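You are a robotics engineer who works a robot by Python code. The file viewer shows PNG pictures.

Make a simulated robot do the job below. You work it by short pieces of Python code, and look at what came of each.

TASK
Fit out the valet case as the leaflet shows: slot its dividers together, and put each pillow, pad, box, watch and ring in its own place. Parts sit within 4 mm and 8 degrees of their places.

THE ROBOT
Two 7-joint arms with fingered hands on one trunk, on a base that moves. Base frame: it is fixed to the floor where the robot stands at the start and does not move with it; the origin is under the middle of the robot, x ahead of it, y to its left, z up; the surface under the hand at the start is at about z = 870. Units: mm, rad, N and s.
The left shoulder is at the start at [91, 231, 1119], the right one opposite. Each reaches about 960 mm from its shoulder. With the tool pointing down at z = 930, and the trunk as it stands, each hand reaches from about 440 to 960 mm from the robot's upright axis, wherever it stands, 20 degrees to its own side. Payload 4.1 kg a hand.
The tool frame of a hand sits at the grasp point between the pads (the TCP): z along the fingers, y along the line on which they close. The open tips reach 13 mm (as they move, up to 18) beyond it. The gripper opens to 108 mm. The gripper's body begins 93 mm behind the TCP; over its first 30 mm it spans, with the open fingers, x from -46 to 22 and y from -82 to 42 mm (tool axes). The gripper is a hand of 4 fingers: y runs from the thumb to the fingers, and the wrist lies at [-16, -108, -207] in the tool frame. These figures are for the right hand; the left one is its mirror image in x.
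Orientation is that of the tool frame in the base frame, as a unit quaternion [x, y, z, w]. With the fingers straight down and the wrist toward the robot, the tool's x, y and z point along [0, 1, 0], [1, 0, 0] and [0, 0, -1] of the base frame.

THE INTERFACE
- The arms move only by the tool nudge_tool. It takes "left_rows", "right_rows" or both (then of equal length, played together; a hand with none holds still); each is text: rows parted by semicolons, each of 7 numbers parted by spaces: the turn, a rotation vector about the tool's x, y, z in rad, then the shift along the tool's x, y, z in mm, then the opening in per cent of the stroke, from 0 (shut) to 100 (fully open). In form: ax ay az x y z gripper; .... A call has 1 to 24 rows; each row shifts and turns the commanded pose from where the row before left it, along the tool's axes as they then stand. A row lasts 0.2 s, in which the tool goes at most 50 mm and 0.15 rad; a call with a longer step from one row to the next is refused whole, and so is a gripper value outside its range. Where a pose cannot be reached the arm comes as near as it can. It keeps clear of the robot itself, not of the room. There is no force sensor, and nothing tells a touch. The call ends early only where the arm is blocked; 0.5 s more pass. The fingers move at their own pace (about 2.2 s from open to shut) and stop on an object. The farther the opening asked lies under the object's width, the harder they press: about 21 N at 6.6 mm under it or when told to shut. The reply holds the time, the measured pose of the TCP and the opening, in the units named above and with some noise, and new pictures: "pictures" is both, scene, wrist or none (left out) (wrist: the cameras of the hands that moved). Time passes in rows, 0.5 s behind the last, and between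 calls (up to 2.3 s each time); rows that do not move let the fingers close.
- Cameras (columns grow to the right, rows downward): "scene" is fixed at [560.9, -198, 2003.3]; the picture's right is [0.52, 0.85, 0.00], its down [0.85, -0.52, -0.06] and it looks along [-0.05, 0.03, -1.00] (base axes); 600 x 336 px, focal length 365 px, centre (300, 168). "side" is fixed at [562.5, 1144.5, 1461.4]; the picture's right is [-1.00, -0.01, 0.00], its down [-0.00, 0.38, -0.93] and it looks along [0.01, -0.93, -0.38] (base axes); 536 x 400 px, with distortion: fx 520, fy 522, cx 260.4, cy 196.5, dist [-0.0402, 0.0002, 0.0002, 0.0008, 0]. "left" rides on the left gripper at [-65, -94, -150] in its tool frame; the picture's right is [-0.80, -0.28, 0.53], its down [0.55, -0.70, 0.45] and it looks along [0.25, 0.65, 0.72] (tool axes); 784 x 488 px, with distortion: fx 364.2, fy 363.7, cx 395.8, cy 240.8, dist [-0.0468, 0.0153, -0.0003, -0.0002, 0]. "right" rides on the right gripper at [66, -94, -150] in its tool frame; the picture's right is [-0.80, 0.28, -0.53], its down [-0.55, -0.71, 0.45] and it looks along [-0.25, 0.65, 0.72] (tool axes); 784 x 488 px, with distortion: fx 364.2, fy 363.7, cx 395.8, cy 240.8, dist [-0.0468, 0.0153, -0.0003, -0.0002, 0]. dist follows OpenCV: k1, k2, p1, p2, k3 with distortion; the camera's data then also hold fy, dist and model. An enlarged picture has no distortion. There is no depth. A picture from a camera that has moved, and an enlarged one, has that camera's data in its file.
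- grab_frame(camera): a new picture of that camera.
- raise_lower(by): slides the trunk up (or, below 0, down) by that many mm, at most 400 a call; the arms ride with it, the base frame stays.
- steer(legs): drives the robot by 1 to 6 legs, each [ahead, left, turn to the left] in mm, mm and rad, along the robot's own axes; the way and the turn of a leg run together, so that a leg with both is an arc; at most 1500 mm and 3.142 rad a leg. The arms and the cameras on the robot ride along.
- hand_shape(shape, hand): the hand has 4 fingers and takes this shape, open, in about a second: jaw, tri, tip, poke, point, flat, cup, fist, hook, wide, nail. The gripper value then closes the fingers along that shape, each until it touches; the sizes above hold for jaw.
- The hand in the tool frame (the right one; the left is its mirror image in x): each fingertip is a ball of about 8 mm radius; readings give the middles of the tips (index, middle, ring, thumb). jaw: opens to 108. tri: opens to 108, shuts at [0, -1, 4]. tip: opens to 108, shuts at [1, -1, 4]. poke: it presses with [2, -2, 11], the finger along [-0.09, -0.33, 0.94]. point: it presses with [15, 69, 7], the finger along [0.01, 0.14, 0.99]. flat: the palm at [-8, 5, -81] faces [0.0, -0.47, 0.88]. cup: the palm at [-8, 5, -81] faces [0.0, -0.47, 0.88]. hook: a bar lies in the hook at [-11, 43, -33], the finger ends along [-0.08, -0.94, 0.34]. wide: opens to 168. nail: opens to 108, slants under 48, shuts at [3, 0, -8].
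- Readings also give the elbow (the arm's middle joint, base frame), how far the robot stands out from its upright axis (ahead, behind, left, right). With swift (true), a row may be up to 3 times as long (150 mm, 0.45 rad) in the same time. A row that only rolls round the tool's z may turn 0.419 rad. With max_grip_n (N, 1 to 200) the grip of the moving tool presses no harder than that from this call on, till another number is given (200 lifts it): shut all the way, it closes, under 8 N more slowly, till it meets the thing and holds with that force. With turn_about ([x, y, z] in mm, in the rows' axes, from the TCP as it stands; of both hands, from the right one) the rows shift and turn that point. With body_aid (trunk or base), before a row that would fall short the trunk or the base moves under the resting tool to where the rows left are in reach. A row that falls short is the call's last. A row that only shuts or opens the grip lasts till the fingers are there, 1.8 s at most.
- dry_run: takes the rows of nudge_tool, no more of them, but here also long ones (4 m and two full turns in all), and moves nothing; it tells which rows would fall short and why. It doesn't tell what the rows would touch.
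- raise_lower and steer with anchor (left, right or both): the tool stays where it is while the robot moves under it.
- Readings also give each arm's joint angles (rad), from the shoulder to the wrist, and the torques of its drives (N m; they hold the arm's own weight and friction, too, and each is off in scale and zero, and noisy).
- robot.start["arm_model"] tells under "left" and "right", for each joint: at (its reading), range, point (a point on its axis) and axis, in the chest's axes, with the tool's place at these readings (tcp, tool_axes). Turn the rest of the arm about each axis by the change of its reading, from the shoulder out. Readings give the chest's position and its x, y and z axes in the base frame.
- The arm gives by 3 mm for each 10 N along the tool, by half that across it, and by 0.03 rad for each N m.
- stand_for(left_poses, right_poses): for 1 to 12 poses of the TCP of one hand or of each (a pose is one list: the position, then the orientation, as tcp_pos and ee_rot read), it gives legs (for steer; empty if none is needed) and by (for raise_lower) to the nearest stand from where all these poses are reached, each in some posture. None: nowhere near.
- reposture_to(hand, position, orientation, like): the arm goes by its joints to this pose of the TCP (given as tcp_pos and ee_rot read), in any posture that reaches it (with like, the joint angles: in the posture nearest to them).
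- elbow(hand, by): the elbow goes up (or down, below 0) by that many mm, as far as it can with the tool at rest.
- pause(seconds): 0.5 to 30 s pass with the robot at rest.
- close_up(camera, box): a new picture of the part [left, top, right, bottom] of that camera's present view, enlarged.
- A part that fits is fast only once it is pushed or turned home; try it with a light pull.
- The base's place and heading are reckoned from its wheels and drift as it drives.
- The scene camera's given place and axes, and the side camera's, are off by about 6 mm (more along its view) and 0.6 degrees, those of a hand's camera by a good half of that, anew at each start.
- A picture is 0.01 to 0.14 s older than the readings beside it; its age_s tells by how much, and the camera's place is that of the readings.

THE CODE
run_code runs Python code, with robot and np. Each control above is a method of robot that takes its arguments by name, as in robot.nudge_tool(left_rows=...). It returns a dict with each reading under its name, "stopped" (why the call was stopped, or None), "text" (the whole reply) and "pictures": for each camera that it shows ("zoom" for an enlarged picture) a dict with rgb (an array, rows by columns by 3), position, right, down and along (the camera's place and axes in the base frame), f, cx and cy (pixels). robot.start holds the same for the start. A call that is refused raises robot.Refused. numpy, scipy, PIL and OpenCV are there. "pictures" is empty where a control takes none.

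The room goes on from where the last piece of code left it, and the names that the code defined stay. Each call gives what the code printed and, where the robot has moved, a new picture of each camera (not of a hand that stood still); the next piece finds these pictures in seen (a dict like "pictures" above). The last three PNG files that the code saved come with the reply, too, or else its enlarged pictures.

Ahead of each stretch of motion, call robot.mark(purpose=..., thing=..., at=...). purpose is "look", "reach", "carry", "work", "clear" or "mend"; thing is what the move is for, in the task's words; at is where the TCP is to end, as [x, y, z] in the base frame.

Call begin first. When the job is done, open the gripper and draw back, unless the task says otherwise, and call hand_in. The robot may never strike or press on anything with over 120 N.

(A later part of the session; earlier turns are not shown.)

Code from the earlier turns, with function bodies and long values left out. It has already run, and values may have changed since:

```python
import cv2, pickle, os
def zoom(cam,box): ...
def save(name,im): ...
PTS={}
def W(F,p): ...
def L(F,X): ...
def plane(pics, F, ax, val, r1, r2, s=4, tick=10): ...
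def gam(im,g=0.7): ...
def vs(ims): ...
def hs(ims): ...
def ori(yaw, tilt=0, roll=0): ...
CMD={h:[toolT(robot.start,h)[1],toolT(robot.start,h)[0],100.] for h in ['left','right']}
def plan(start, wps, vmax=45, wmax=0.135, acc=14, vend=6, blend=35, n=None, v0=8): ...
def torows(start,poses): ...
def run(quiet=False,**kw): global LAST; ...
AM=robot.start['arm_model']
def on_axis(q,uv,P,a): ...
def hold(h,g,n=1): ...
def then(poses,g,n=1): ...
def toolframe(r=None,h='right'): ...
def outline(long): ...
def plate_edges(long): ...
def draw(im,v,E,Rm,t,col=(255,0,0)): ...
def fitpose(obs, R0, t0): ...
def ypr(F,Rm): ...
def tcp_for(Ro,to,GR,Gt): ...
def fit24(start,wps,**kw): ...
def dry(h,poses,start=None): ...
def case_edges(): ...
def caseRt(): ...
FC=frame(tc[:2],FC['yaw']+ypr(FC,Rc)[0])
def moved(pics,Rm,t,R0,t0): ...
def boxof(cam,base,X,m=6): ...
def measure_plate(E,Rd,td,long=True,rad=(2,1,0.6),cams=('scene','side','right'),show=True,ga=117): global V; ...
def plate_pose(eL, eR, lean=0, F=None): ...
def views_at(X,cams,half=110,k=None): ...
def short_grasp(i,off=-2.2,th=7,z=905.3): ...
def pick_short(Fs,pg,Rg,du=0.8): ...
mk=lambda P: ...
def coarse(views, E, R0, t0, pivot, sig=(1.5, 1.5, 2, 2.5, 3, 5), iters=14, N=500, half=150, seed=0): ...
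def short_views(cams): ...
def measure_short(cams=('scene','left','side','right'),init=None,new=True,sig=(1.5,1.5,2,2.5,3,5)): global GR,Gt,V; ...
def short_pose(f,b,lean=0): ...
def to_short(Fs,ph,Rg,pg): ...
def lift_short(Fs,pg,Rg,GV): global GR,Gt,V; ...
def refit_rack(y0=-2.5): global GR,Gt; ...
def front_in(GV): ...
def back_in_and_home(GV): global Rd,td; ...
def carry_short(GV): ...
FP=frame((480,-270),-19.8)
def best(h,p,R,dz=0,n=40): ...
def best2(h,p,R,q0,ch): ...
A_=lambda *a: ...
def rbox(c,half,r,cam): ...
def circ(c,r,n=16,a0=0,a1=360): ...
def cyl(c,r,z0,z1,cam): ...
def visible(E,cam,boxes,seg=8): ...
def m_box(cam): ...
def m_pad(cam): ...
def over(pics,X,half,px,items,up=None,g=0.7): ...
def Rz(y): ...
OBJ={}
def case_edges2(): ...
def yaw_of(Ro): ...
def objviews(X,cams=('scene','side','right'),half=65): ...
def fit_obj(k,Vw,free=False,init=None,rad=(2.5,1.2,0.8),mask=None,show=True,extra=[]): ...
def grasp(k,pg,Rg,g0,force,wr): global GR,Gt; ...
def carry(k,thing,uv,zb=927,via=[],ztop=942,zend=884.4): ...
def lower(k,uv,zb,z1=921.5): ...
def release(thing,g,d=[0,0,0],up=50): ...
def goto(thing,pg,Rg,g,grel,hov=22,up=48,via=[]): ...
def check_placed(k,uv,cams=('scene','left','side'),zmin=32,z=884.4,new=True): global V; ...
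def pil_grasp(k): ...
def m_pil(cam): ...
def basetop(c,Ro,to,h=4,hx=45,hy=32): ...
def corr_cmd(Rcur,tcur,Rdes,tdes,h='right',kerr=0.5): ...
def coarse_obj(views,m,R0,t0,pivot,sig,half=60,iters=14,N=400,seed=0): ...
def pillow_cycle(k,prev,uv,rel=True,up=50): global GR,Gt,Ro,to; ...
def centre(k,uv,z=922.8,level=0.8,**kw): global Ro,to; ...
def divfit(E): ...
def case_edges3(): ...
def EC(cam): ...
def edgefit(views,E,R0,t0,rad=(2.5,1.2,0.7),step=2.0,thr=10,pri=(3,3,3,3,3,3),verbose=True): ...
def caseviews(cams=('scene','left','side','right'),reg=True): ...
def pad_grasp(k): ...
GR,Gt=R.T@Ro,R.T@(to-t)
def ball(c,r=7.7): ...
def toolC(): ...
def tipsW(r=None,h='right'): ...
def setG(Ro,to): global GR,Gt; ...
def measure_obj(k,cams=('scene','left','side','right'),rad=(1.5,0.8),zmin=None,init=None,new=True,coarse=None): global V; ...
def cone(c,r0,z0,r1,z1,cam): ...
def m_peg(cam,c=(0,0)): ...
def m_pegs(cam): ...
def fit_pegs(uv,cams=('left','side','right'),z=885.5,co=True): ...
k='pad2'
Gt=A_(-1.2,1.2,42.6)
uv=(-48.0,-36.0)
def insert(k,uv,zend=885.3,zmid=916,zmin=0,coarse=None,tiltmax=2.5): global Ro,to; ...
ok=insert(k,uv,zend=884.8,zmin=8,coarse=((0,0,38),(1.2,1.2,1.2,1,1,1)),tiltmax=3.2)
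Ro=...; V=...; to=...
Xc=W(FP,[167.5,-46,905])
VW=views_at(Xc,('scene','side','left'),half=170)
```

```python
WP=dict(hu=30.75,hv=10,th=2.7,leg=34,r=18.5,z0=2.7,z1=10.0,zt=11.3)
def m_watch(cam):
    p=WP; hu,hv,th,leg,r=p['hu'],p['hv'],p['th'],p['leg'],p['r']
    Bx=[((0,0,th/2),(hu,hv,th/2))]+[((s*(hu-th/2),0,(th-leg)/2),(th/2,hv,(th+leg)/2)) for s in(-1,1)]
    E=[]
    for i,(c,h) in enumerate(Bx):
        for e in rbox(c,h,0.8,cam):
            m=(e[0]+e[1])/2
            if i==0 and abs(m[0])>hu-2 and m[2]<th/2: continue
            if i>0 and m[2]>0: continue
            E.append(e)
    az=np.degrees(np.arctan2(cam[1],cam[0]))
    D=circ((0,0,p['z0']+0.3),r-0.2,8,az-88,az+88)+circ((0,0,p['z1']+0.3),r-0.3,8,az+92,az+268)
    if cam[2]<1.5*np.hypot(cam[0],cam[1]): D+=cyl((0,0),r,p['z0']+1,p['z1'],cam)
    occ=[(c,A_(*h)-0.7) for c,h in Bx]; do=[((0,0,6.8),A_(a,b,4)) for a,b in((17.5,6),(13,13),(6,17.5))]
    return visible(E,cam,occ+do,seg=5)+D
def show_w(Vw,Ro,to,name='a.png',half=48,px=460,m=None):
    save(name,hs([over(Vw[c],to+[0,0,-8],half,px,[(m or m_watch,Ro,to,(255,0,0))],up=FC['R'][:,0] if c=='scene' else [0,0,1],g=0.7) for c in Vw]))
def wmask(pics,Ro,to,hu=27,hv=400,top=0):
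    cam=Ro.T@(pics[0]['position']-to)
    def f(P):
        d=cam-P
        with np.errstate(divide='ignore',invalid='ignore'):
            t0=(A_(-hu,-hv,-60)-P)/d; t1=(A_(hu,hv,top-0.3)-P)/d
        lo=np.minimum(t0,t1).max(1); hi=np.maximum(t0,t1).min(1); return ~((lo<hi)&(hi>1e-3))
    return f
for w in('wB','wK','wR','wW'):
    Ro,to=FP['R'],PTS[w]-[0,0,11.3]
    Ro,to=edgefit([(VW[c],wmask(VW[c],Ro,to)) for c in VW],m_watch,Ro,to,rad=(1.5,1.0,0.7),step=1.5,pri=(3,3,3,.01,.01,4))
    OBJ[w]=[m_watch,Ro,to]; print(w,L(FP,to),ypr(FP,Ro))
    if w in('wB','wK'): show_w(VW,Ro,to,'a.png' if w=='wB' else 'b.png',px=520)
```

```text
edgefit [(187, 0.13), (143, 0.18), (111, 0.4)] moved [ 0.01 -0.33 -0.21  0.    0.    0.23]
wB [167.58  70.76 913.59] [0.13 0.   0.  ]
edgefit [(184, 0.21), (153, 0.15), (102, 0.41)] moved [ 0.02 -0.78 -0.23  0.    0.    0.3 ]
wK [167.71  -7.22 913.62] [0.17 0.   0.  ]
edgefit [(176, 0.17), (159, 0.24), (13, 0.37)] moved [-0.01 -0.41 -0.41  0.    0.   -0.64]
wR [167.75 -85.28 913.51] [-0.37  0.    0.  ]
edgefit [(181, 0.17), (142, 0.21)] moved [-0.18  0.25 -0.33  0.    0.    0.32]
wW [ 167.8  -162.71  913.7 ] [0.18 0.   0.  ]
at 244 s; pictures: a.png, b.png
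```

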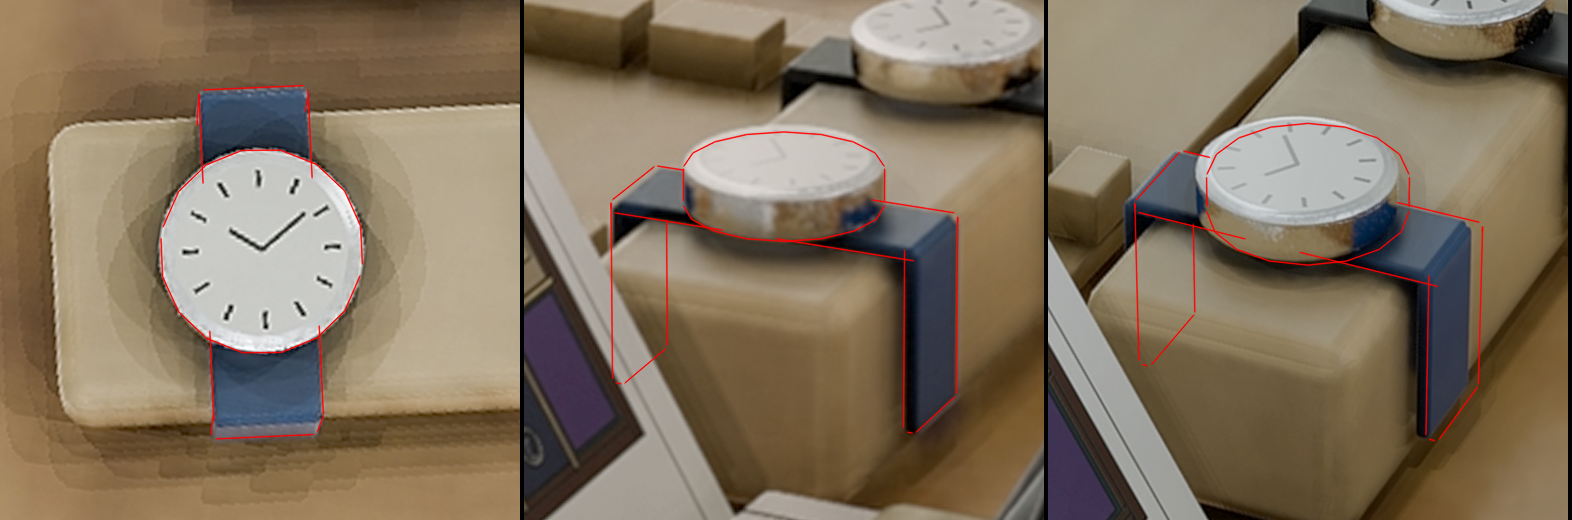

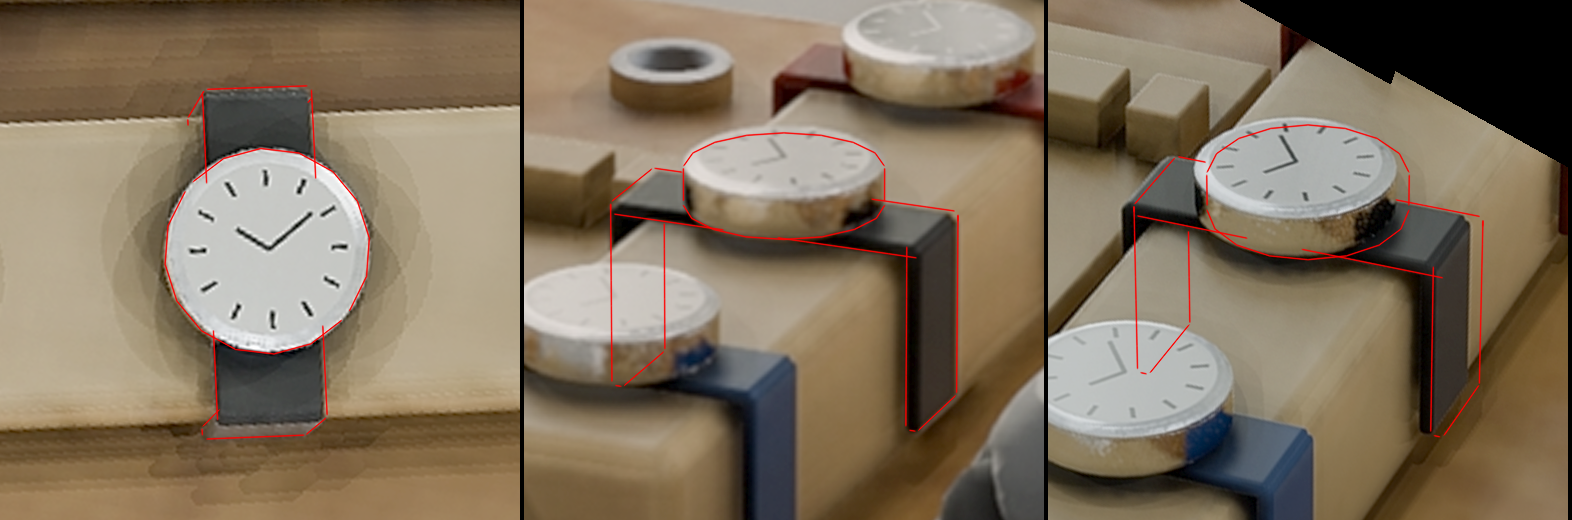

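```python
WP.update(z1=11.0,zt=12.3,hu=30.6,hv=9.9)
for w in('wB','wK','wR','wW'):
    _,Ro,to=OBJ[w]
    Ro,to=edgefit([(VW[c],wmask(VW[c],Ro,to)) for c in ('scene','side')],m_watch,Ro,to,rad=(1.5,1.0,0.7),step=1.5,pri=(3,3,3,.01,.01,4))
    OBJ[w]=[m_watch,Ro,to]; print(w,L(FP,to),ypr(FP,Ro))
show_w({c:VW[c] for c in('scene','side')},*OBJ['wR'][1:],px=600)
WT={'wR':'pil1','wB':'pil2','wW':'pil3','wK':'pil4'}
for w in WT: print(WT[w],L(FC,OBJ[WT[w]][2]),ypr(FC,OBJ[WT[w]][1]))
def w_grasp(Ro,to,h=8.2): 
    Rg=ori(yaw_of(Ro)+90); return to+[0,0,h+3.8]-Rg@[-0.4,0.9,0],Rg
p0,R0,_=CMD['right']; seq=[[p0+[0,0,48],R0,58]]
for w in('wB','wR','wW','wK'):
    pg,Rg=w_grasp(*OBJ[w][1:]); pp,Rp=w_grasp(OBJ[WT[w]][1],OBJ[WT[w]][2]+[0,0,46])
    seq+=[[pg+[0,0,40],Rg,45],[pg,Rg,45],[pg+[0,0,70],Rg,0],[pp+[0,0,52],Rp,0],[pp,Rp,0]]
print(robot.dry_run(right_rows=torows(CMD['right'],seq))['text'])
```

```text
edgefit [(187, 0.16), (166, 0.16)] moved [-0.15  0.04  0.01  0.    0.   -0.2 ]
wB [167.43  70.75 913.6 ] [0.02 0.   0.  ]
edgefit [(183, 0.25), (168, 0.16)] moved [-0.13  0.17  0.06  0.    0.   -0.26]
wK [167.53  -7.11 913.68] [0.02 0.   0.  ]
edgefit [(173, 0.22), (163, 0.19)] moved [-0.    0.3   0.06  0.    0.    0.66]
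wR [167.65 -84.99 913.57] [0.01 0.   0.  ]
edgefit [(177, 0.22), (159, 0.22)] moved [-0.01  0.03  0.08  0.    0.    0.11]
wW [ 167.78 -162.68  913.77] [0.24 0.   0.  ]
pil1 [ 48.12 106.55 885.46] [0.36 0.   0.  ]
pil2 [ 47.98  34.16 885.54] [-0.06  0.    0.  ]
pil3 [ 49.38 -35.58 885.8 ] [-0.08  0.    0.  ]
pil4 [  48.69 -107.29  885.64] [0.1 0.  0. ]
Traceback (most recent call last):
  File "code109", line 15, in <module>
    print(robot.dry_run(right_rows=torows(CMD['right'],seq))['text'])
          ~~~~~~~~~~~~~^^^^^^^^^^^^^^^^^^^^^^^^^^^^^^^^^^^^^
Refused: row 20 goes too far
at 244 s; pictures: scene, side, a.png
```

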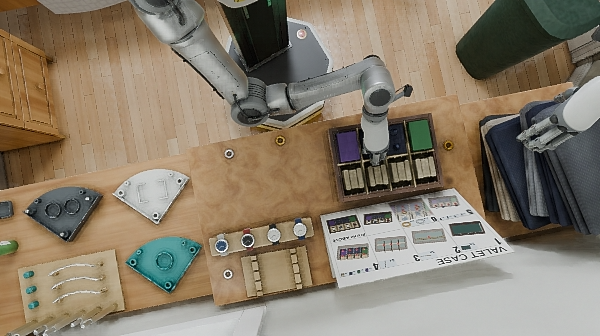

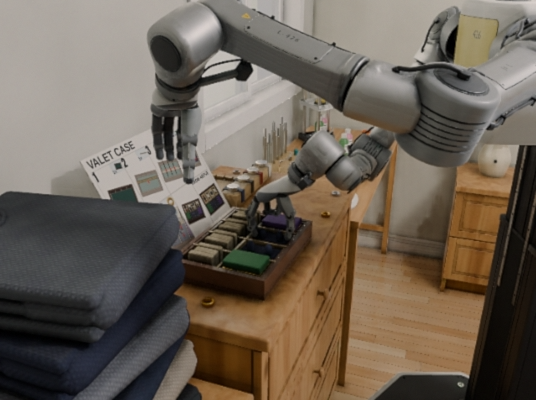

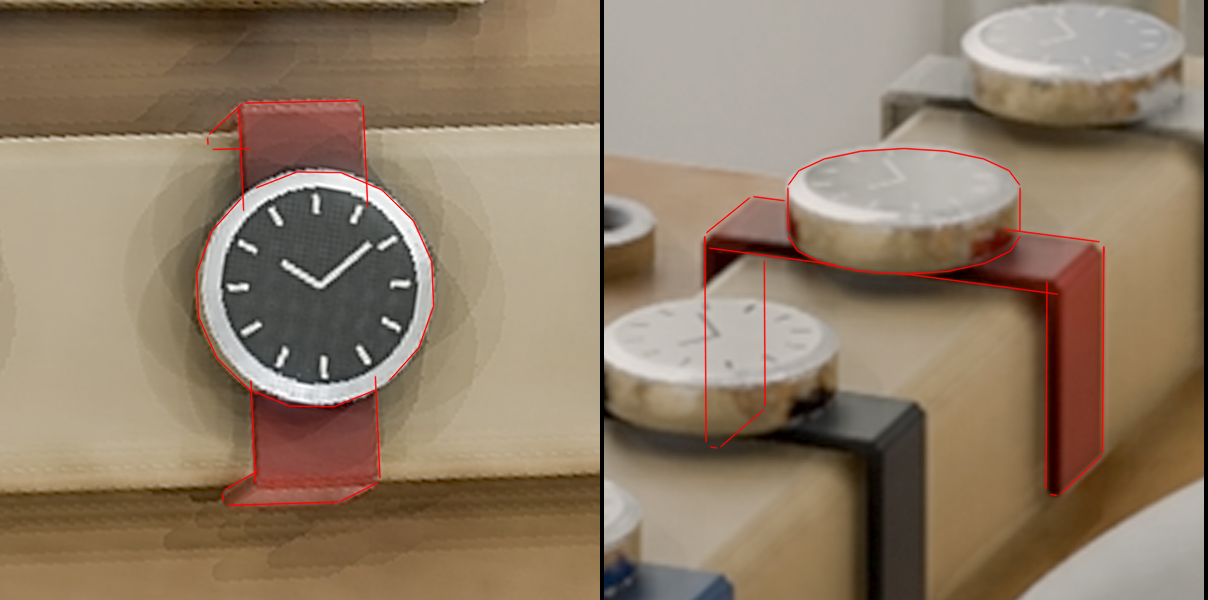

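```python
print(robot.dry_run(right_rows=torows(CMD['right'],seq[:16]))['text'])
print(robot.dry_run(right_rows=torows(CMD['right'],seq[:1]+seq[16:]))['text'])
z=zoom('right',[420,40,560,160]); z2=zoom('right',[290,0,490,125])
save('a.png',hs([cv2.resize(gam(z['rgb'],0.75),None,fx=1.2,fy=1.2),cv2.resize(gam(z2['rgb'],0.9),None,fx=1.0,fy=1.0)]))
```

```text
every row is in reach
right fingertips at the last pose, as now bent (base frame): [[648.0, 56.0, 939.0], [666.0, 51.0, 939.0], [664.0, -1.0, 1003.0], [631.0, -22.0, 940.0]]
every row is in reach
right fingertips at the last pose, as now bent (base frame): [[620.0, -10.0, 939.0], [638.0, -15.0, 939.0], [636.0, -67.0, 1003.0], [603.0, -88.0, 940.0]]
at 244 s; pictures: scene, side, a.png
```

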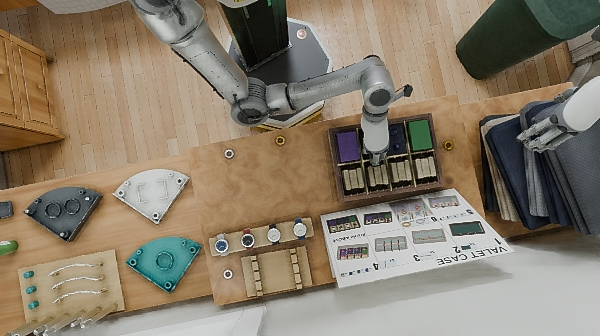

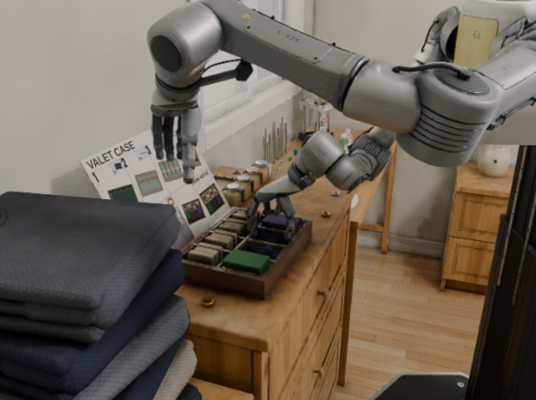

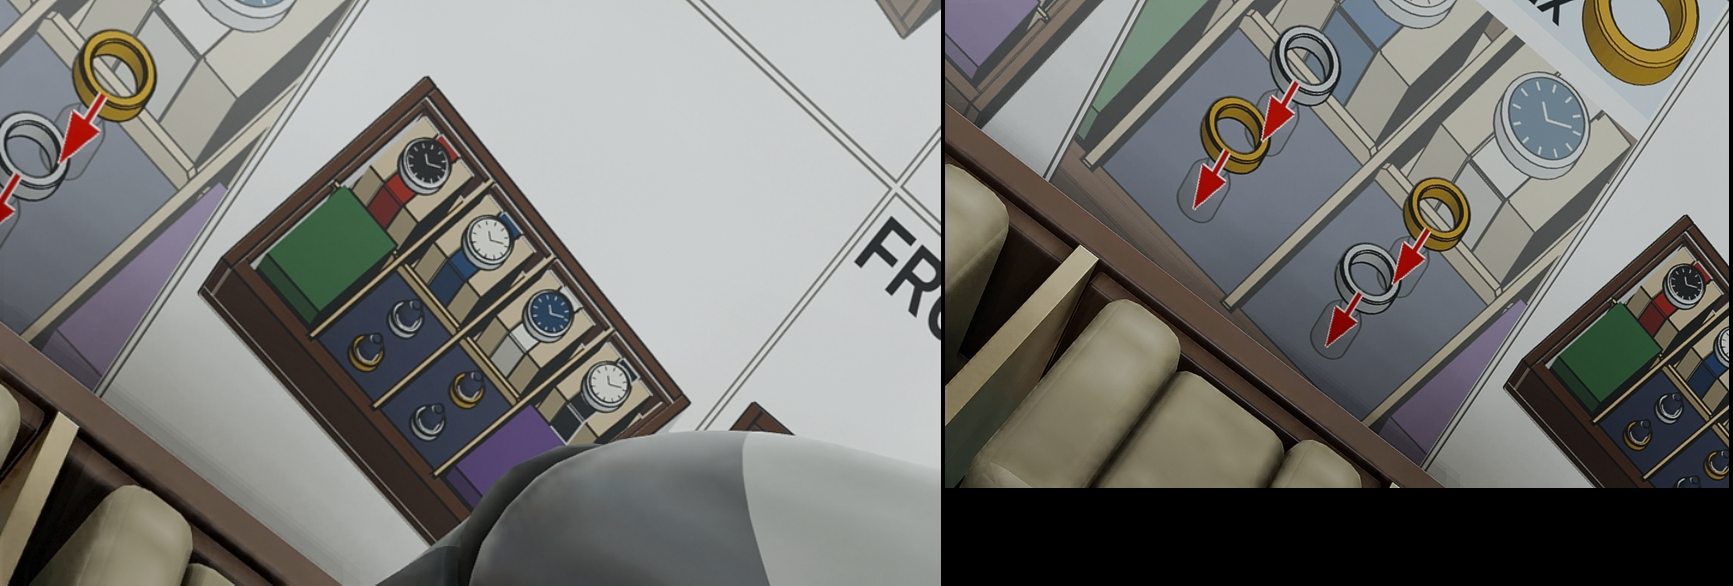

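```python
k='wK'; pg,Rg=w_grasp(*OBJ[k][1:]); print(pg)
goto('watch',pg,Rg,46,58,hov=20,up=52)
def rel_fit(k,mask=None,half=45,rad=(3,1.5,0.8),pri=(3,3,3,.01,.01,3),co=(2,2,1.5,.05,.05,.5)):
    global Vr
    m,Ro,to=OBJ[k]; Vr=views_at(to,('right',),half)
    mk=mask(Vr['right'],Ro,to) if mask else None
    if co: Ro,to=coarse_obj([(Vr['right'],mk)],m,Ro,to,(0,0,0),co,half=half)
    R1,t1=edgefit([(Vr['right'],mk)],m,Ro,to,rad=rad,step=1.5,pri=pri)
    Rt,tt=toolC(); print('shift',(t1-OBJ[k][2])@FP['R'],ypr(FP,R1),'in tool',Rt.T@(t1-tt),'arm err (tool)',Rt.T@(tt-CMD['right'][0]))
    save('a.png',over(Vr['right'],t1,half,700,[(m,R1,t1,(255,0,0))]+[ball(x) for x in tipsW()[[0,1,3]]],up=[0,0,1],g=0.7))
    return R1,t1
R1,t1=rel_fit(k,wmask,rad=(1.2,0.8))
V=caseviews(('scene','left','side')); Ro,to=fit_pegs((-48,-36),('scene','left','side')); OBJ['pad2'][1:]=[Ro,to]
```

```text
[ 634.54 -334.15  925.68]
21 every row is in reach
right t 249.0 tcp [ 634.2 -335.6  943.6] err [-0.34 -1.45 -2.08] rot err deg [ 0.06  0.34 -0.37] w 50.4 stopped None
   tips [[9.1, 31.6, 4.0], [-9.3, 32.8, 3.9], [-27.4, -8.0, -59.4], [-2.5, -33.1, 2.9]] q [0.625, 1.014, -0.693, 1.578, 1.627, -1.061, -0.826] elbow [278.9, -530.6, 1209.4] tau [17.04, 13.19, 9.33, 4.38, -0.38, 0.84, 0.01] chest z 1353.6
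coarse [-0.23 -1.11  1.99 -0.    0.03  0.04] 14.9
edgefit [(152, 0.14)] moved [-0.04 -0.11  0.29  0.    0.   -0.15]
shift [-0.24 -1.23  2.28] [-0.02 -0.    0.03] in tool [ 0.15  2.03 28.62] arm err (tool) [-0.45 -2.27  1.1 ]
case moved? [ 0.   -0.01] [0.]
left edgefit [(1203, 0.07)] moved [ 0.88  0.16 -0.56  0.02 -0.17  0.25]
coarse [ 0.74 -0.55 -1.02 -0.03  0.03 -0.08] 19.4
edgefit [(83, 0.14), (92, 0.17), (88, 0.29)] moved [-0.03 -0.42 -0.06  0.    0.    0.45]
pegs [-47.15 -36.97 884.42] [ 0.18 -0.03  0.03]
at 249 s; pictures: scene, right, side, a.png, c.png
```

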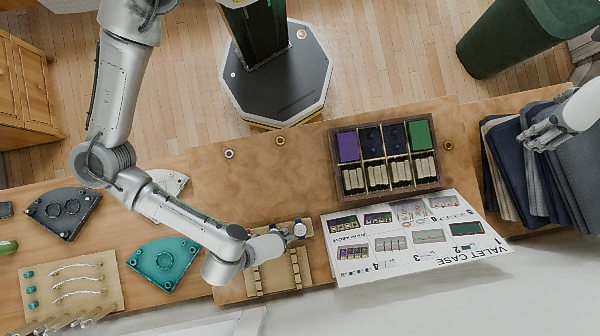

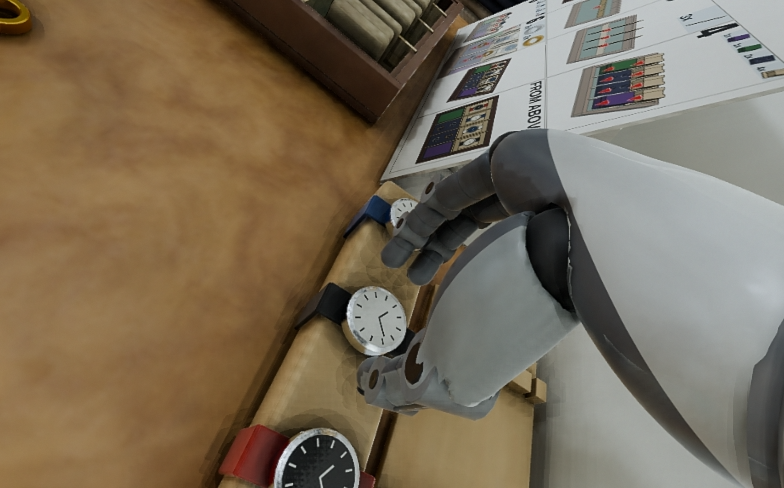

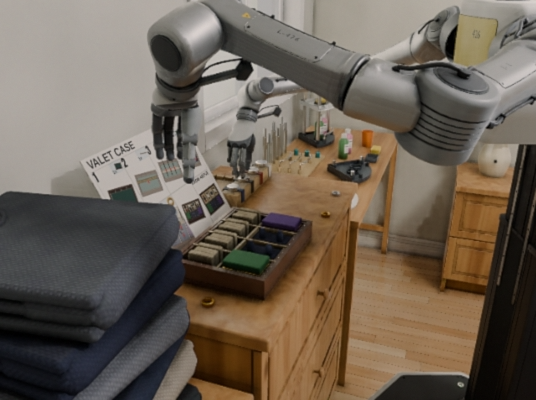

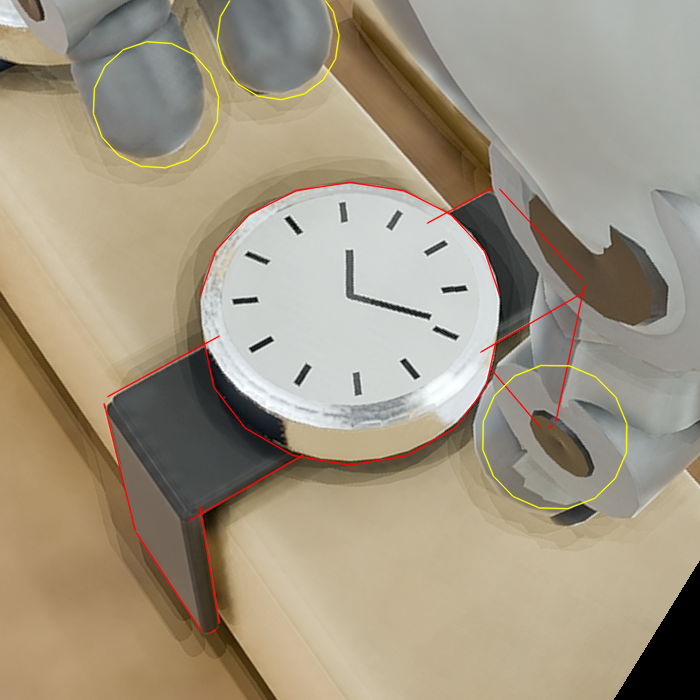

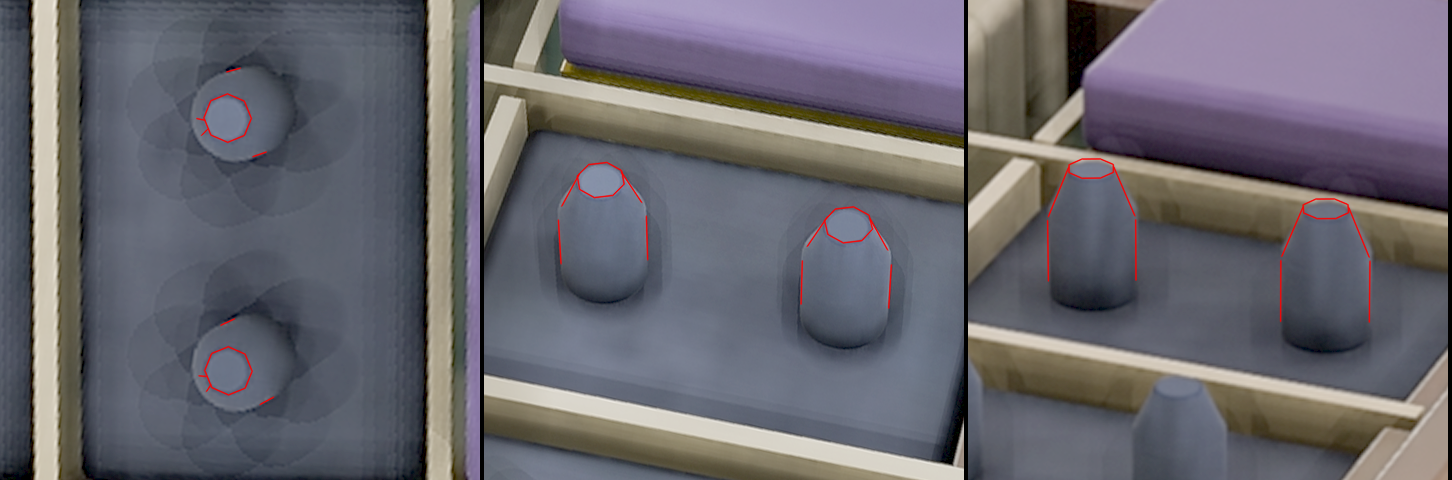

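```python
p0,R0,_=CMD['right']; pg=p0+R0@A_(0.5,0.8,19.4)
grasp(k,pg,R0,46,11,(24,40))
R1,t1=rel_fit(k,wmask,rad=(1.2,0.8)); print((tipsW()-t1)@R1)
Vs=views_at(t1,('side',),50); save('b.png',over(Vs['side'],t1+[0,0,5],45,700,[(m_watch,*OBJ[k][1:],(255,0,0))],up=[0,0,1]))
```

```text
right t 251.6 tcp [ 633.7 -334.1  926.5] err [-0.64 -0.87  0.22] rot err deg [-0.05  0.36 -0.37] w 31.1 stopped None
   tips [[9.5, 22.0, 4.4], [-9.1, 23.3, 4.0], [-26.5, -7.0, -60.9], [-2.1, -24.2, 3.4]] q [0.616, 0.986, -0.703, 1.543, 1.613, -1.047, -0.85] elbow [279.8, -524.4, 1197.8] tau [18.03, 11.74, 9.33, 4.01, -0.26, 0.7, -0.07] chest z 1353.6
coarse [ 0.12 -0.09  1.5  -0.02  0.02 -0.97] 11.8
edgefit [(140, 0.18)] moved [-0.24 -0.3   0.42  0.    0.   -0.54]
shift [-0.01 -0.46  1.92] [-1.26 -0.02  0.02] in tool [ 0.47 -0.82  9.81] arm err (tool) [-1.43  0.48  0.87]
[[ -9.43  22.65   5.42]
 [  9.15  24.3    5.71]
 [ 27.48  -5.54  70.57]
 [  3.04 -23.32   6.44]]
at 252 s; pictures: scene, right, side, a.png, b.png
```

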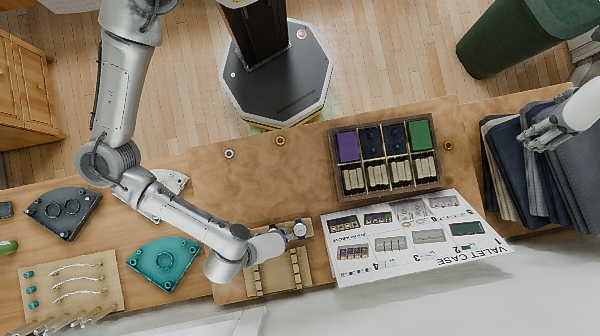

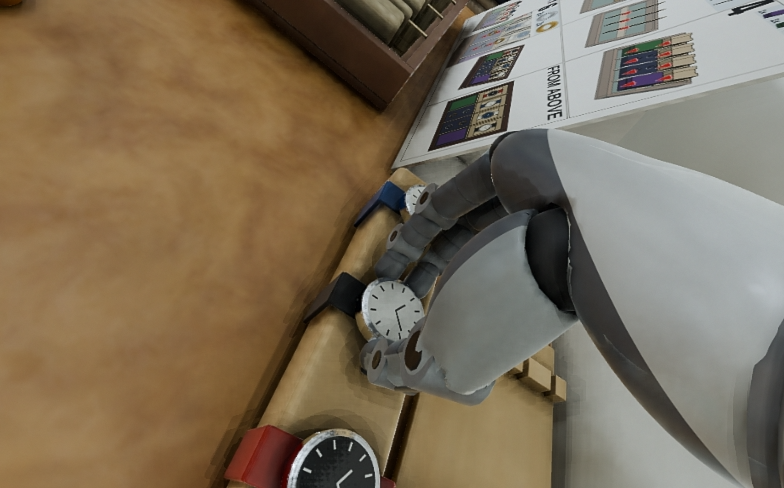

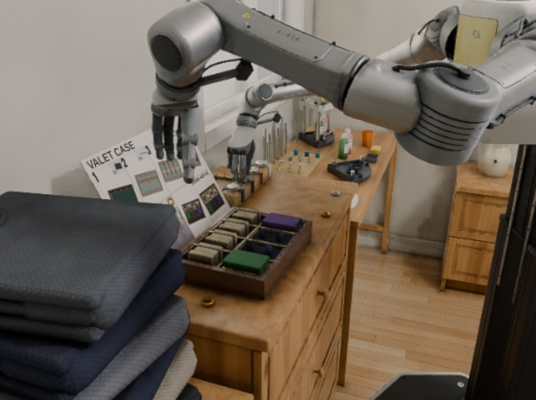

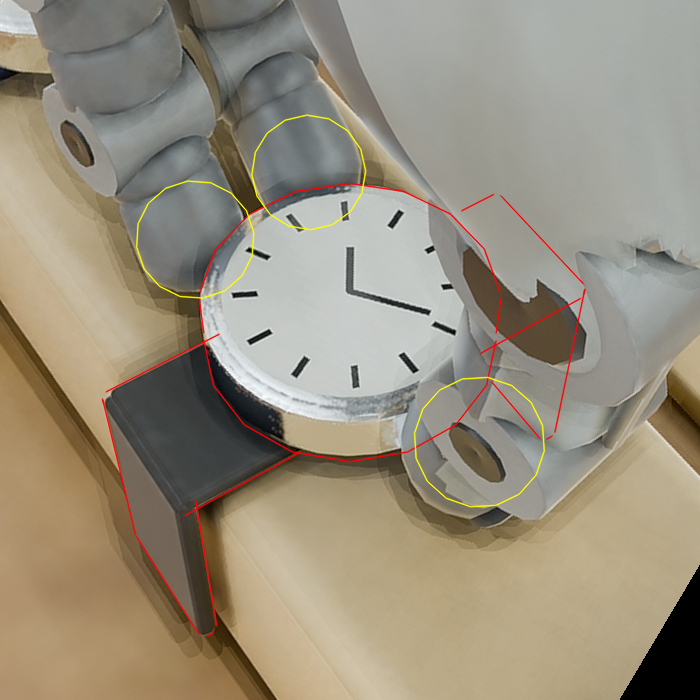

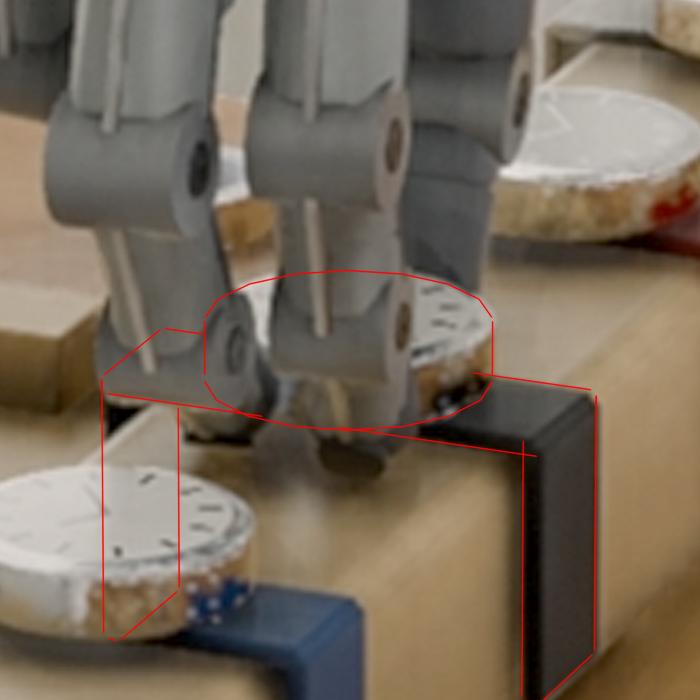

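```python
def carry_w(k,via=[],zh=970.5):
    _,Rp,tp=OBJ[WT[k]]; pH,RH=tcp_for(Rp,np.r_[tp[:2],zh],GR,Gt); p0,R0,_=CMD['right']
    robot.mark(purpose='carry',thing='watch',at=(pH+[0,0,932-zh]).tolist())
    pr=fit24(CMD['right'],[(p0+[0,0,30],R0,0,12),(p0+[0,0,76],R0,0,24)]+via+[(pH+[0,0,24],RH,0,40),(pH,RH,0,9)],acc=7,vend=2,v0=3,blend=[0,30]+[50]*len(via)+[16])
    d=dry('right',pr); print(len(pr),d); assert 'every row' in d
    run(right=pr)
def meas_w(k,cams=('scene','left','side','right'),co=(1.5,1.5,1.5,1.5,1.5,1.5),on=False,new=True,init=None):
    global V
    if new: V=caseviews(cams)
    R,t=toolC(); Ro,to=init or (R@GR,t+R@Gt); _,Rp,tp=OBJ[WT[k]]
    def mk(c):
        cam=V[c][0]['position']
        def f(P):
            X=((P@Ro.T+to)-tp)@Rp; d=(cam-tp)@Rp-X; ok=np.ones(len(P),bool)
            for lo_,hi_ in ((A_(-26.5,-11,-9),A_(26.5,11,45.5)),(A_(-28,11.8,-9),A_(28,26,47.5)),(A_(-28,-26,-9),A_(28,-11.8,47.5))):
                with np.errstate(divide='ignore',invalid='ignore'): t0=(lo_-X)/d; t1=(hi_-X)/d
                lo=np.minimum(t0,t1).max(1); hi=np.maximum(t0,t1).min(1); ok&=~((lo<hi)&(hi>1e-3))
            return ok&((P@Ro.T+to)[:,2]>918)
        return f
    vw=[(V[c],mk(c)) for c in cams]
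    if co: Ro,to=coarse_obj(vw,m_watch,Ro,to,(0,0,8),co,half=48)
    Ro,to=edgefit(vw,m_watch,Ro,to,rad=(1.2,0.8),step=1.5,pri=(3,3,3,3,3,3))
    setG(Ro,to); F=dict(o=tp*[1,1,0],R=Rp,yaw=yaw_of(Rp))
    print(k,'on pillow',(to-tp)@Rp-[0,0,46],'ypr',ypr(F,Ro),'leg ends',((A_(-29.3,0,-34)@Ro.T+to-tp)@Rp)[:2],((A_(29.3,0,-34)@Ro.T+to-tp)@Rp)[:2],'tips',((tipsW()-to)@Ro)[[0,1,3]],'arm err',(t-CMD['right'][0])@FC['R'])
    save('a.png',hs([over(V[c],to+[0,0,-15],52,440,[(m_watch,Ro,to,(255,0,0)),(m_pil,Rp,tp,(0,255,0))],up=FC['R'][:,0] if c=='scene' else [0,0,1],g=0.7) for c in cams]))
    return Ro,to
Rt,tt=toolC(); GR=Rt.T@Rz(-0.6)@OBJ[k][1]; Gt=A_(0,0.3,11.6)
carry_w(k); Ro,to=meas_w(k)
```

```text
18 every row is in reach
right t 256.4 tcp [614.1 -49.5 982.7] err [-1.36 -0.5   0.6 ] rot err deg [ 0.16 -0.06  0.27] w 29.8 stopped None
   tips [[10.2, 21.2, 4.5], [-9.0, 22.6, 4.4], [-27.0, -5.8, -70.8], [-2.1, -24.2, 3.4]] q [0.801, 0.665, -0.92, 1.845, 1.093, -1.07, -0.07] elbow [363.2, -419.3, 1163.0] tau [19.75, 5.61, 9.26, 6.08, -0.7, 1.09, 0.08] chest z 1351.6
case moved? [-0.01 -0.01] [-0.]
left edgefit [(1197, 0.08)] moved [ 1.62  0.06  0.36 -0.01 -0.21  0.26]
right edgefit [(914, 0.05)] moved [-2.25 -0.13 -0.46 -0.12  0.23  0.23]
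coarse [ 1.44  0.36  1.   -0.94  0.77 -1.72] 42.1
edgefit [(56, 0.4), (146, 0.11), (168, 0.16), (144, 0.16)] moved [ 0.06 -0.04  0.1   0.27  0.06  0.33]
wK on pillow [ 0.37 -1.21 37.97] ypr [-1.14 -0.61  0.99] leg ends [-29.51  -0.97] [29.07 -2.15] tips [[-12.33  20.22   6.13]
 [  6.81  22.26   6.42]
 [  1.48 -24.75   6.81]] arm err [-0.99 -1.48 -1.99]
at 256 s; pictures: scene, right, side, a.png
```

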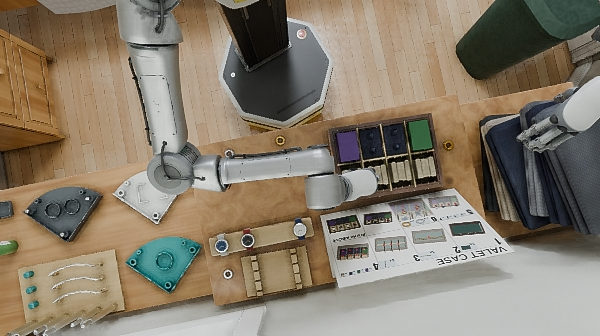

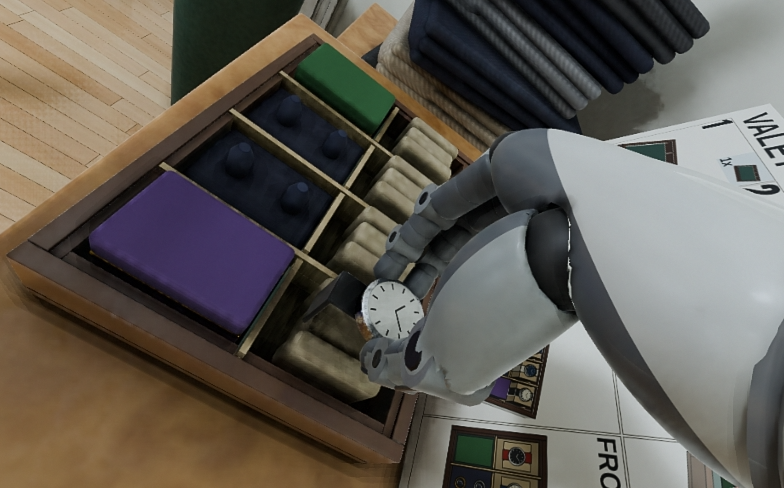

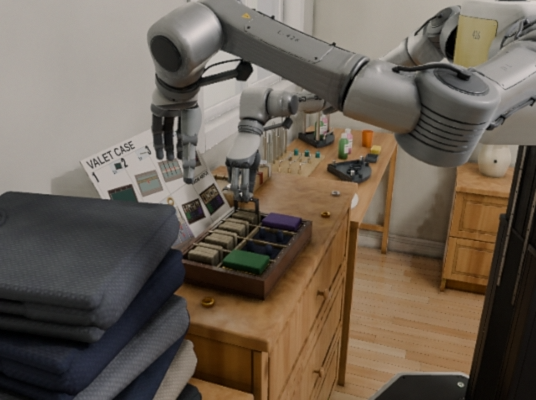

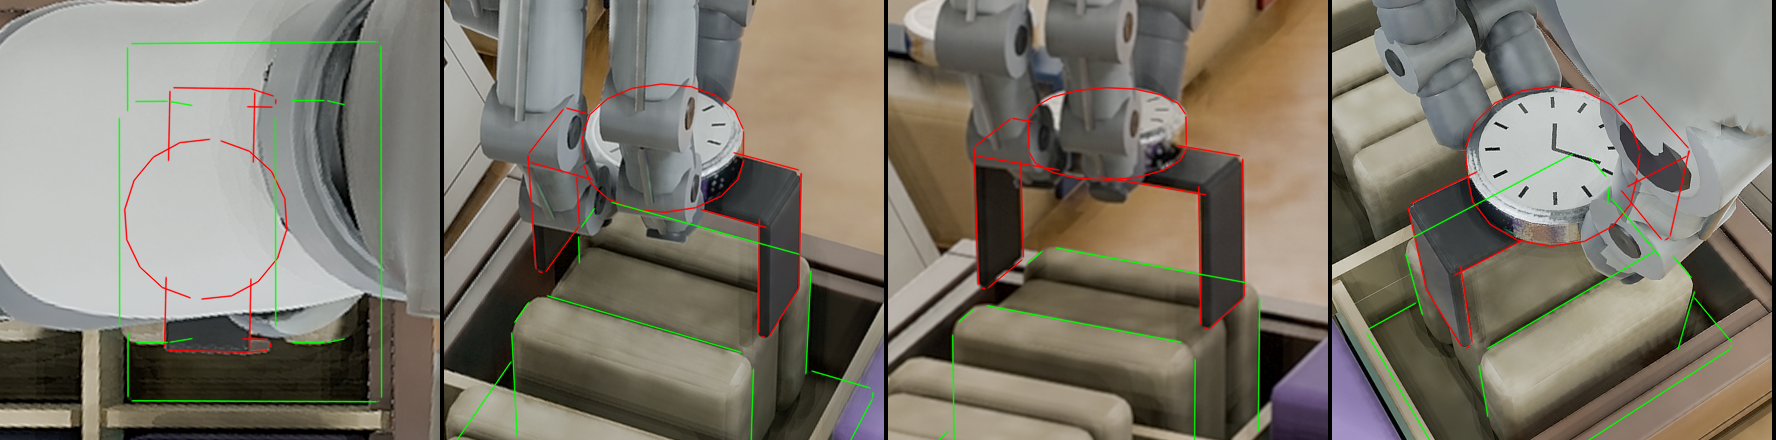

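```python
def seat_w(k,zmid=27,zend=2.6):
    global Ro,to
    _,Rp,tp=OBJ[WT[k]]; F=dict(o=tp*[1,1,0],R=Rp,yaw=yaw_of(Rp))
    p0,R0,_=CMD['right']; R1=Rz(-ypr(F,Ro)[0]*0.8)@R0
    e=to+Ro@A_(0,0,-24); d=(tp-e)*[1,1,0]; dz=tp[2]+46+zmid-to[2]
    run(right=[[p0+d*0.9+[0,0,-0.5],R1,0]]+plan([p0+d+[0,0,-0.5],R1],[(p0+d+[0,0,dz],R1,0,3.5)],acc=3,vend=2,v0=2),quiet=True)
    Ro,to=meas_w(k,('left','side','right'),co=(1.2,1.2,1.2,1,1,1))
    if to[2]>tp[2]+46+zmid+2.5 or np.abs(ypr(F,Ro)[1:]).max()>3: print('CAUGHT?'); return False
    p1,R1,_=CMD['right']; d=tp+[0,0,46+zend]-to; d[:2]*=0.7
    run(right=plan(CMD['right'],[(p1+d,R1,0,7)],acc=3,vend=1.5,v0=3))
    Ro,to=meas_w(k,('left','side','right'),co=(1.2,1.2,1.2,1,1,1)); return True
Ro,to=meas_w(k,('left','side','right'),co=None,new=False,init=(Ro,to))
print(seat_w(k))
```

```text
edgefit [(144, 0.12), (166, 0.15), (145, 0.15)] moved [ 0.05 -0.01 -0.02 -0.04  0.11  0.14]
wK on pillow [ 0.42 -1.21 37.94] ypr [-1.06 -0.65  1.04] leg ends [-29.5   -1.04] [29.08 -2.13] tips [[-12.36  20.22   6.16]
 [  6.78  22.24   6.47]
 [  1.39 -24.77   6.81]] arm err [-0.99 -1.48 -1.99]
left edgefit [(1187, 0.07)] moved [ 1.57  0.09  0.31 -0.01 -0.21  0.25]
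right edgefit [(900, 0.05)] moved [-1.16  0.71  1.55 -0.23  0.31  0.09]
coarse [-0.26 -0.97 -2.37 -0.21 -0.62 -0.43] 30.8
edgefit [(127, 0.11), (138, 0.15), (143, 0.12)] moved [-0.05 -0.05  0.26  0.37 -0.29 -0.55]
wK on pillow [ 0.72  1.17 26.54] ypr [-1.35 -0.79  0.45] leg ends [-28.85   1.4 ] [29.73  0.01] tips [[-12.32  21.14   8.4 ]
 [  8.4   23.27   8.47]
 [  2.01 -23.68   8.92]] arm err [-0.43  0.53 -0.36]
right t 259.4 tcp [614.  -48.5 948. ] err [-1.26 -0.29  0.78] rot err deg [ 0.3   0.04 -0.1 ] w 30.1 stopped None
   tips [[10.2, 21.2, 4.5], [-10.6, 22.4, 4.4], [-27.0, -5.8, -70.8], [-2.1, -24.2, 3.4]] q [0.768, 0.639, -0.946, 1.789, 1.072, -1.021, -0.12] elbow [357.5, -412.2, 1143.2] tau [18.51, 6.23, 8.69, 6.57, -0.84, 0.9, 0.06] chest z 1351.6
left edgefit [(1193, 0.08)] moved [ 1.59  0.06  0.29 -0.01 -0.22  0.26]
right edgefit [(795, 0.06)] moved [-0.34  0.38  0.65 -0.08  0.18  0.09]
coarse [-0.78 -0.13  0.74 -2.19 -1.51 -1.87] 16.1
edgefit [(80, 0.15), (81, 0.27), (109, 0.27)] moved [ 0.15  0.16  0.24  2.7  -0.43  2.65]
wK on pillow [ 0.22 -0.77  3.19] ypr [-1.71 -1.28 -0.74] leg ends [-28.65  -0.68] [29.92 -2.41] tips [[-11.8   21.2    7.88]
 [  8.91  23.46   7.57]
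 [  2.81 -23.52   7.6 ]] arm err [ 0.06 -0.42 -0.77]
True
at 259 s; pictures: scene, right, side, a.png
```

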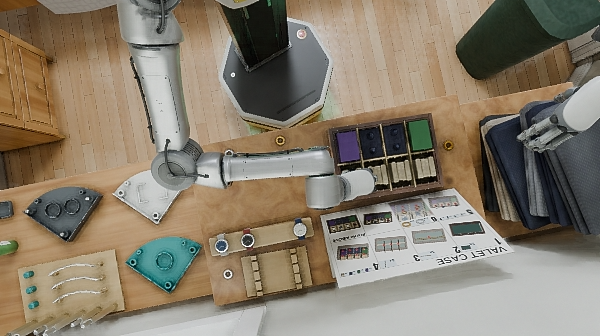

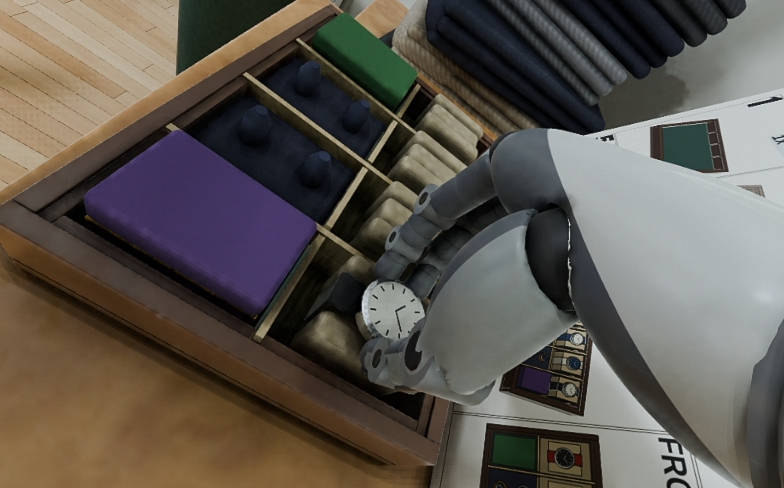

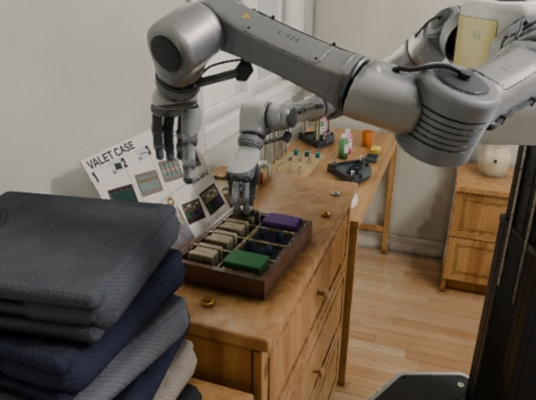

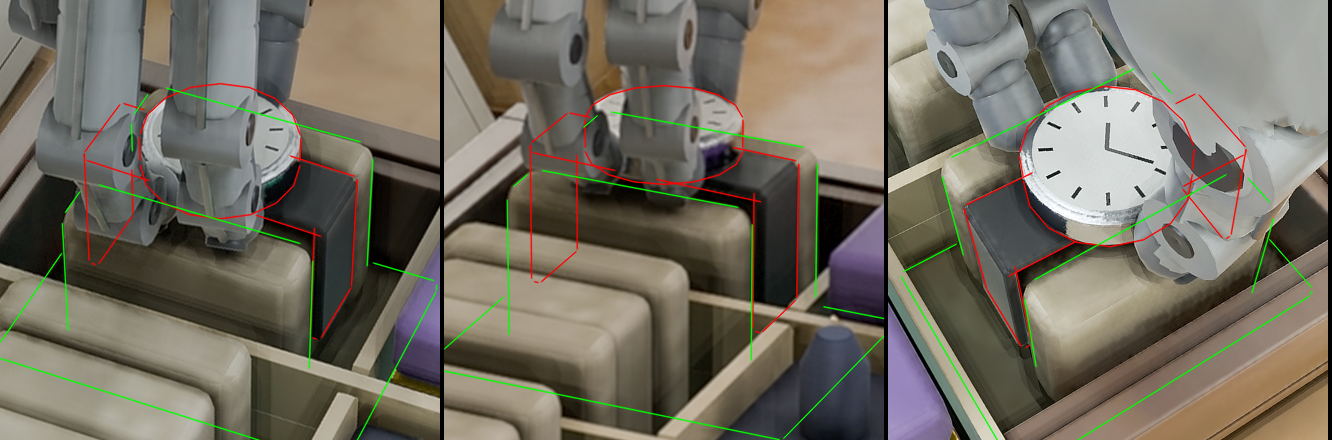

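```python
def check_w(k,cams=('scene','left','side'),new=True):
    global V
    if new: V=caseviews(cams)
    _,Rp,tp=OBJ[WT[k]]; Ro,to=Rp,tp+[0,0,46]
    vw=[(V[c],(lambda P:P[:,2]>2) if c!='scene' else (lambda P:P[:,2]>0)) for c in cams]
    Ro,to=coarse_obj(vw,m_watch,Ro,to,(0,0,8),(1.2,1.2,1.2,.7,.7,1.5),half=48)
    Ro,to=edgefit(vw,m_watch,Ro,to,rad=(1.2,0.8),step=1.5,pri=(3,3,3,2,2,3)); OBJ[k][1:]=[Ro,to]
    print('PLACED',k,'on pillow',(to-tp)@Rp-[0,0,46],'case',L(FC,to),ypr(FC,Ro))
    save('b.png',hs([over(V[c],to,52,440,[(m_watch,Ro,to,(255,0,0)),(m_pil,Rp,tp,(0,255,0))],up=FC['R'][:,0] if c=='scene' else [0,0,1],g=0.7) for c in cams]))
release('watch',43)
k='wW'; pg,Rg=w_grasp(*OBJ[k][1:])
goto('watch',pg,Rg,46,43,hov=20,up=36)
R1,t1=rel_fit(k,wmask,rad=(1.2,0.8)); check_w('wK')
```

```text
18 every row is in reach
right t 265.4 tcp [ 582.9 -481.5  945.2] err [ 0.83 -0.89 -0.57] rot err deg [-0.05  0.36 -0.01] w 48.9 stopped None
   tips [[9.0, 33.3, 4.5], [-10.0, 32.7, 3.2], [-26.2, -8.2, -59.9], [-3.2, -32.7, 3.1]] q [0.49, 1.187, -0.569, 1.44, 1.866, -1.155, -1.175] elbow [222.1, -578.8, 1235.0] tau [14.4, 17.07, 9.37, 3.84, -0.08, 0.63, 0.05] chest z 1353.1
coarse [ 0.7   1.97 -4.05 -0.   -0.01 -0.06] 15.8
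edgefit [(156, 0.25)] moved [ 0.68  0.46 -1.15  0.    0.    1.36]
shift [ 1.18  2.64 -5.21] [ 0.97 -0.   -0.01] in tool [-0.48  3.98 36.36] arm err (tool) [-1.26 -0.32  0.83]
case moved? [ 0.01 -0.01] [0.]
left edgefit [(1209, 0.08)] moved [ 0.25 -0.59  1.22 -0.11 -0.23  0.26]
coarse [ 0.19 -0.92  1.44 -0.6   1.14  0.25] 23.3
edgefit [(122, 0.27), (89, 0.11), (92, 0.27)] moved [-0.01  0.15  0.2   0.68  0.44 -2.42]
PLACED wK on pillow [-0.04 -0.87  1.64] case [  48.66 -108.17  933.28] [-1.03 -0.33  1.53]
at 265 s; pictures: scene, right, side, a.png, b.png
```

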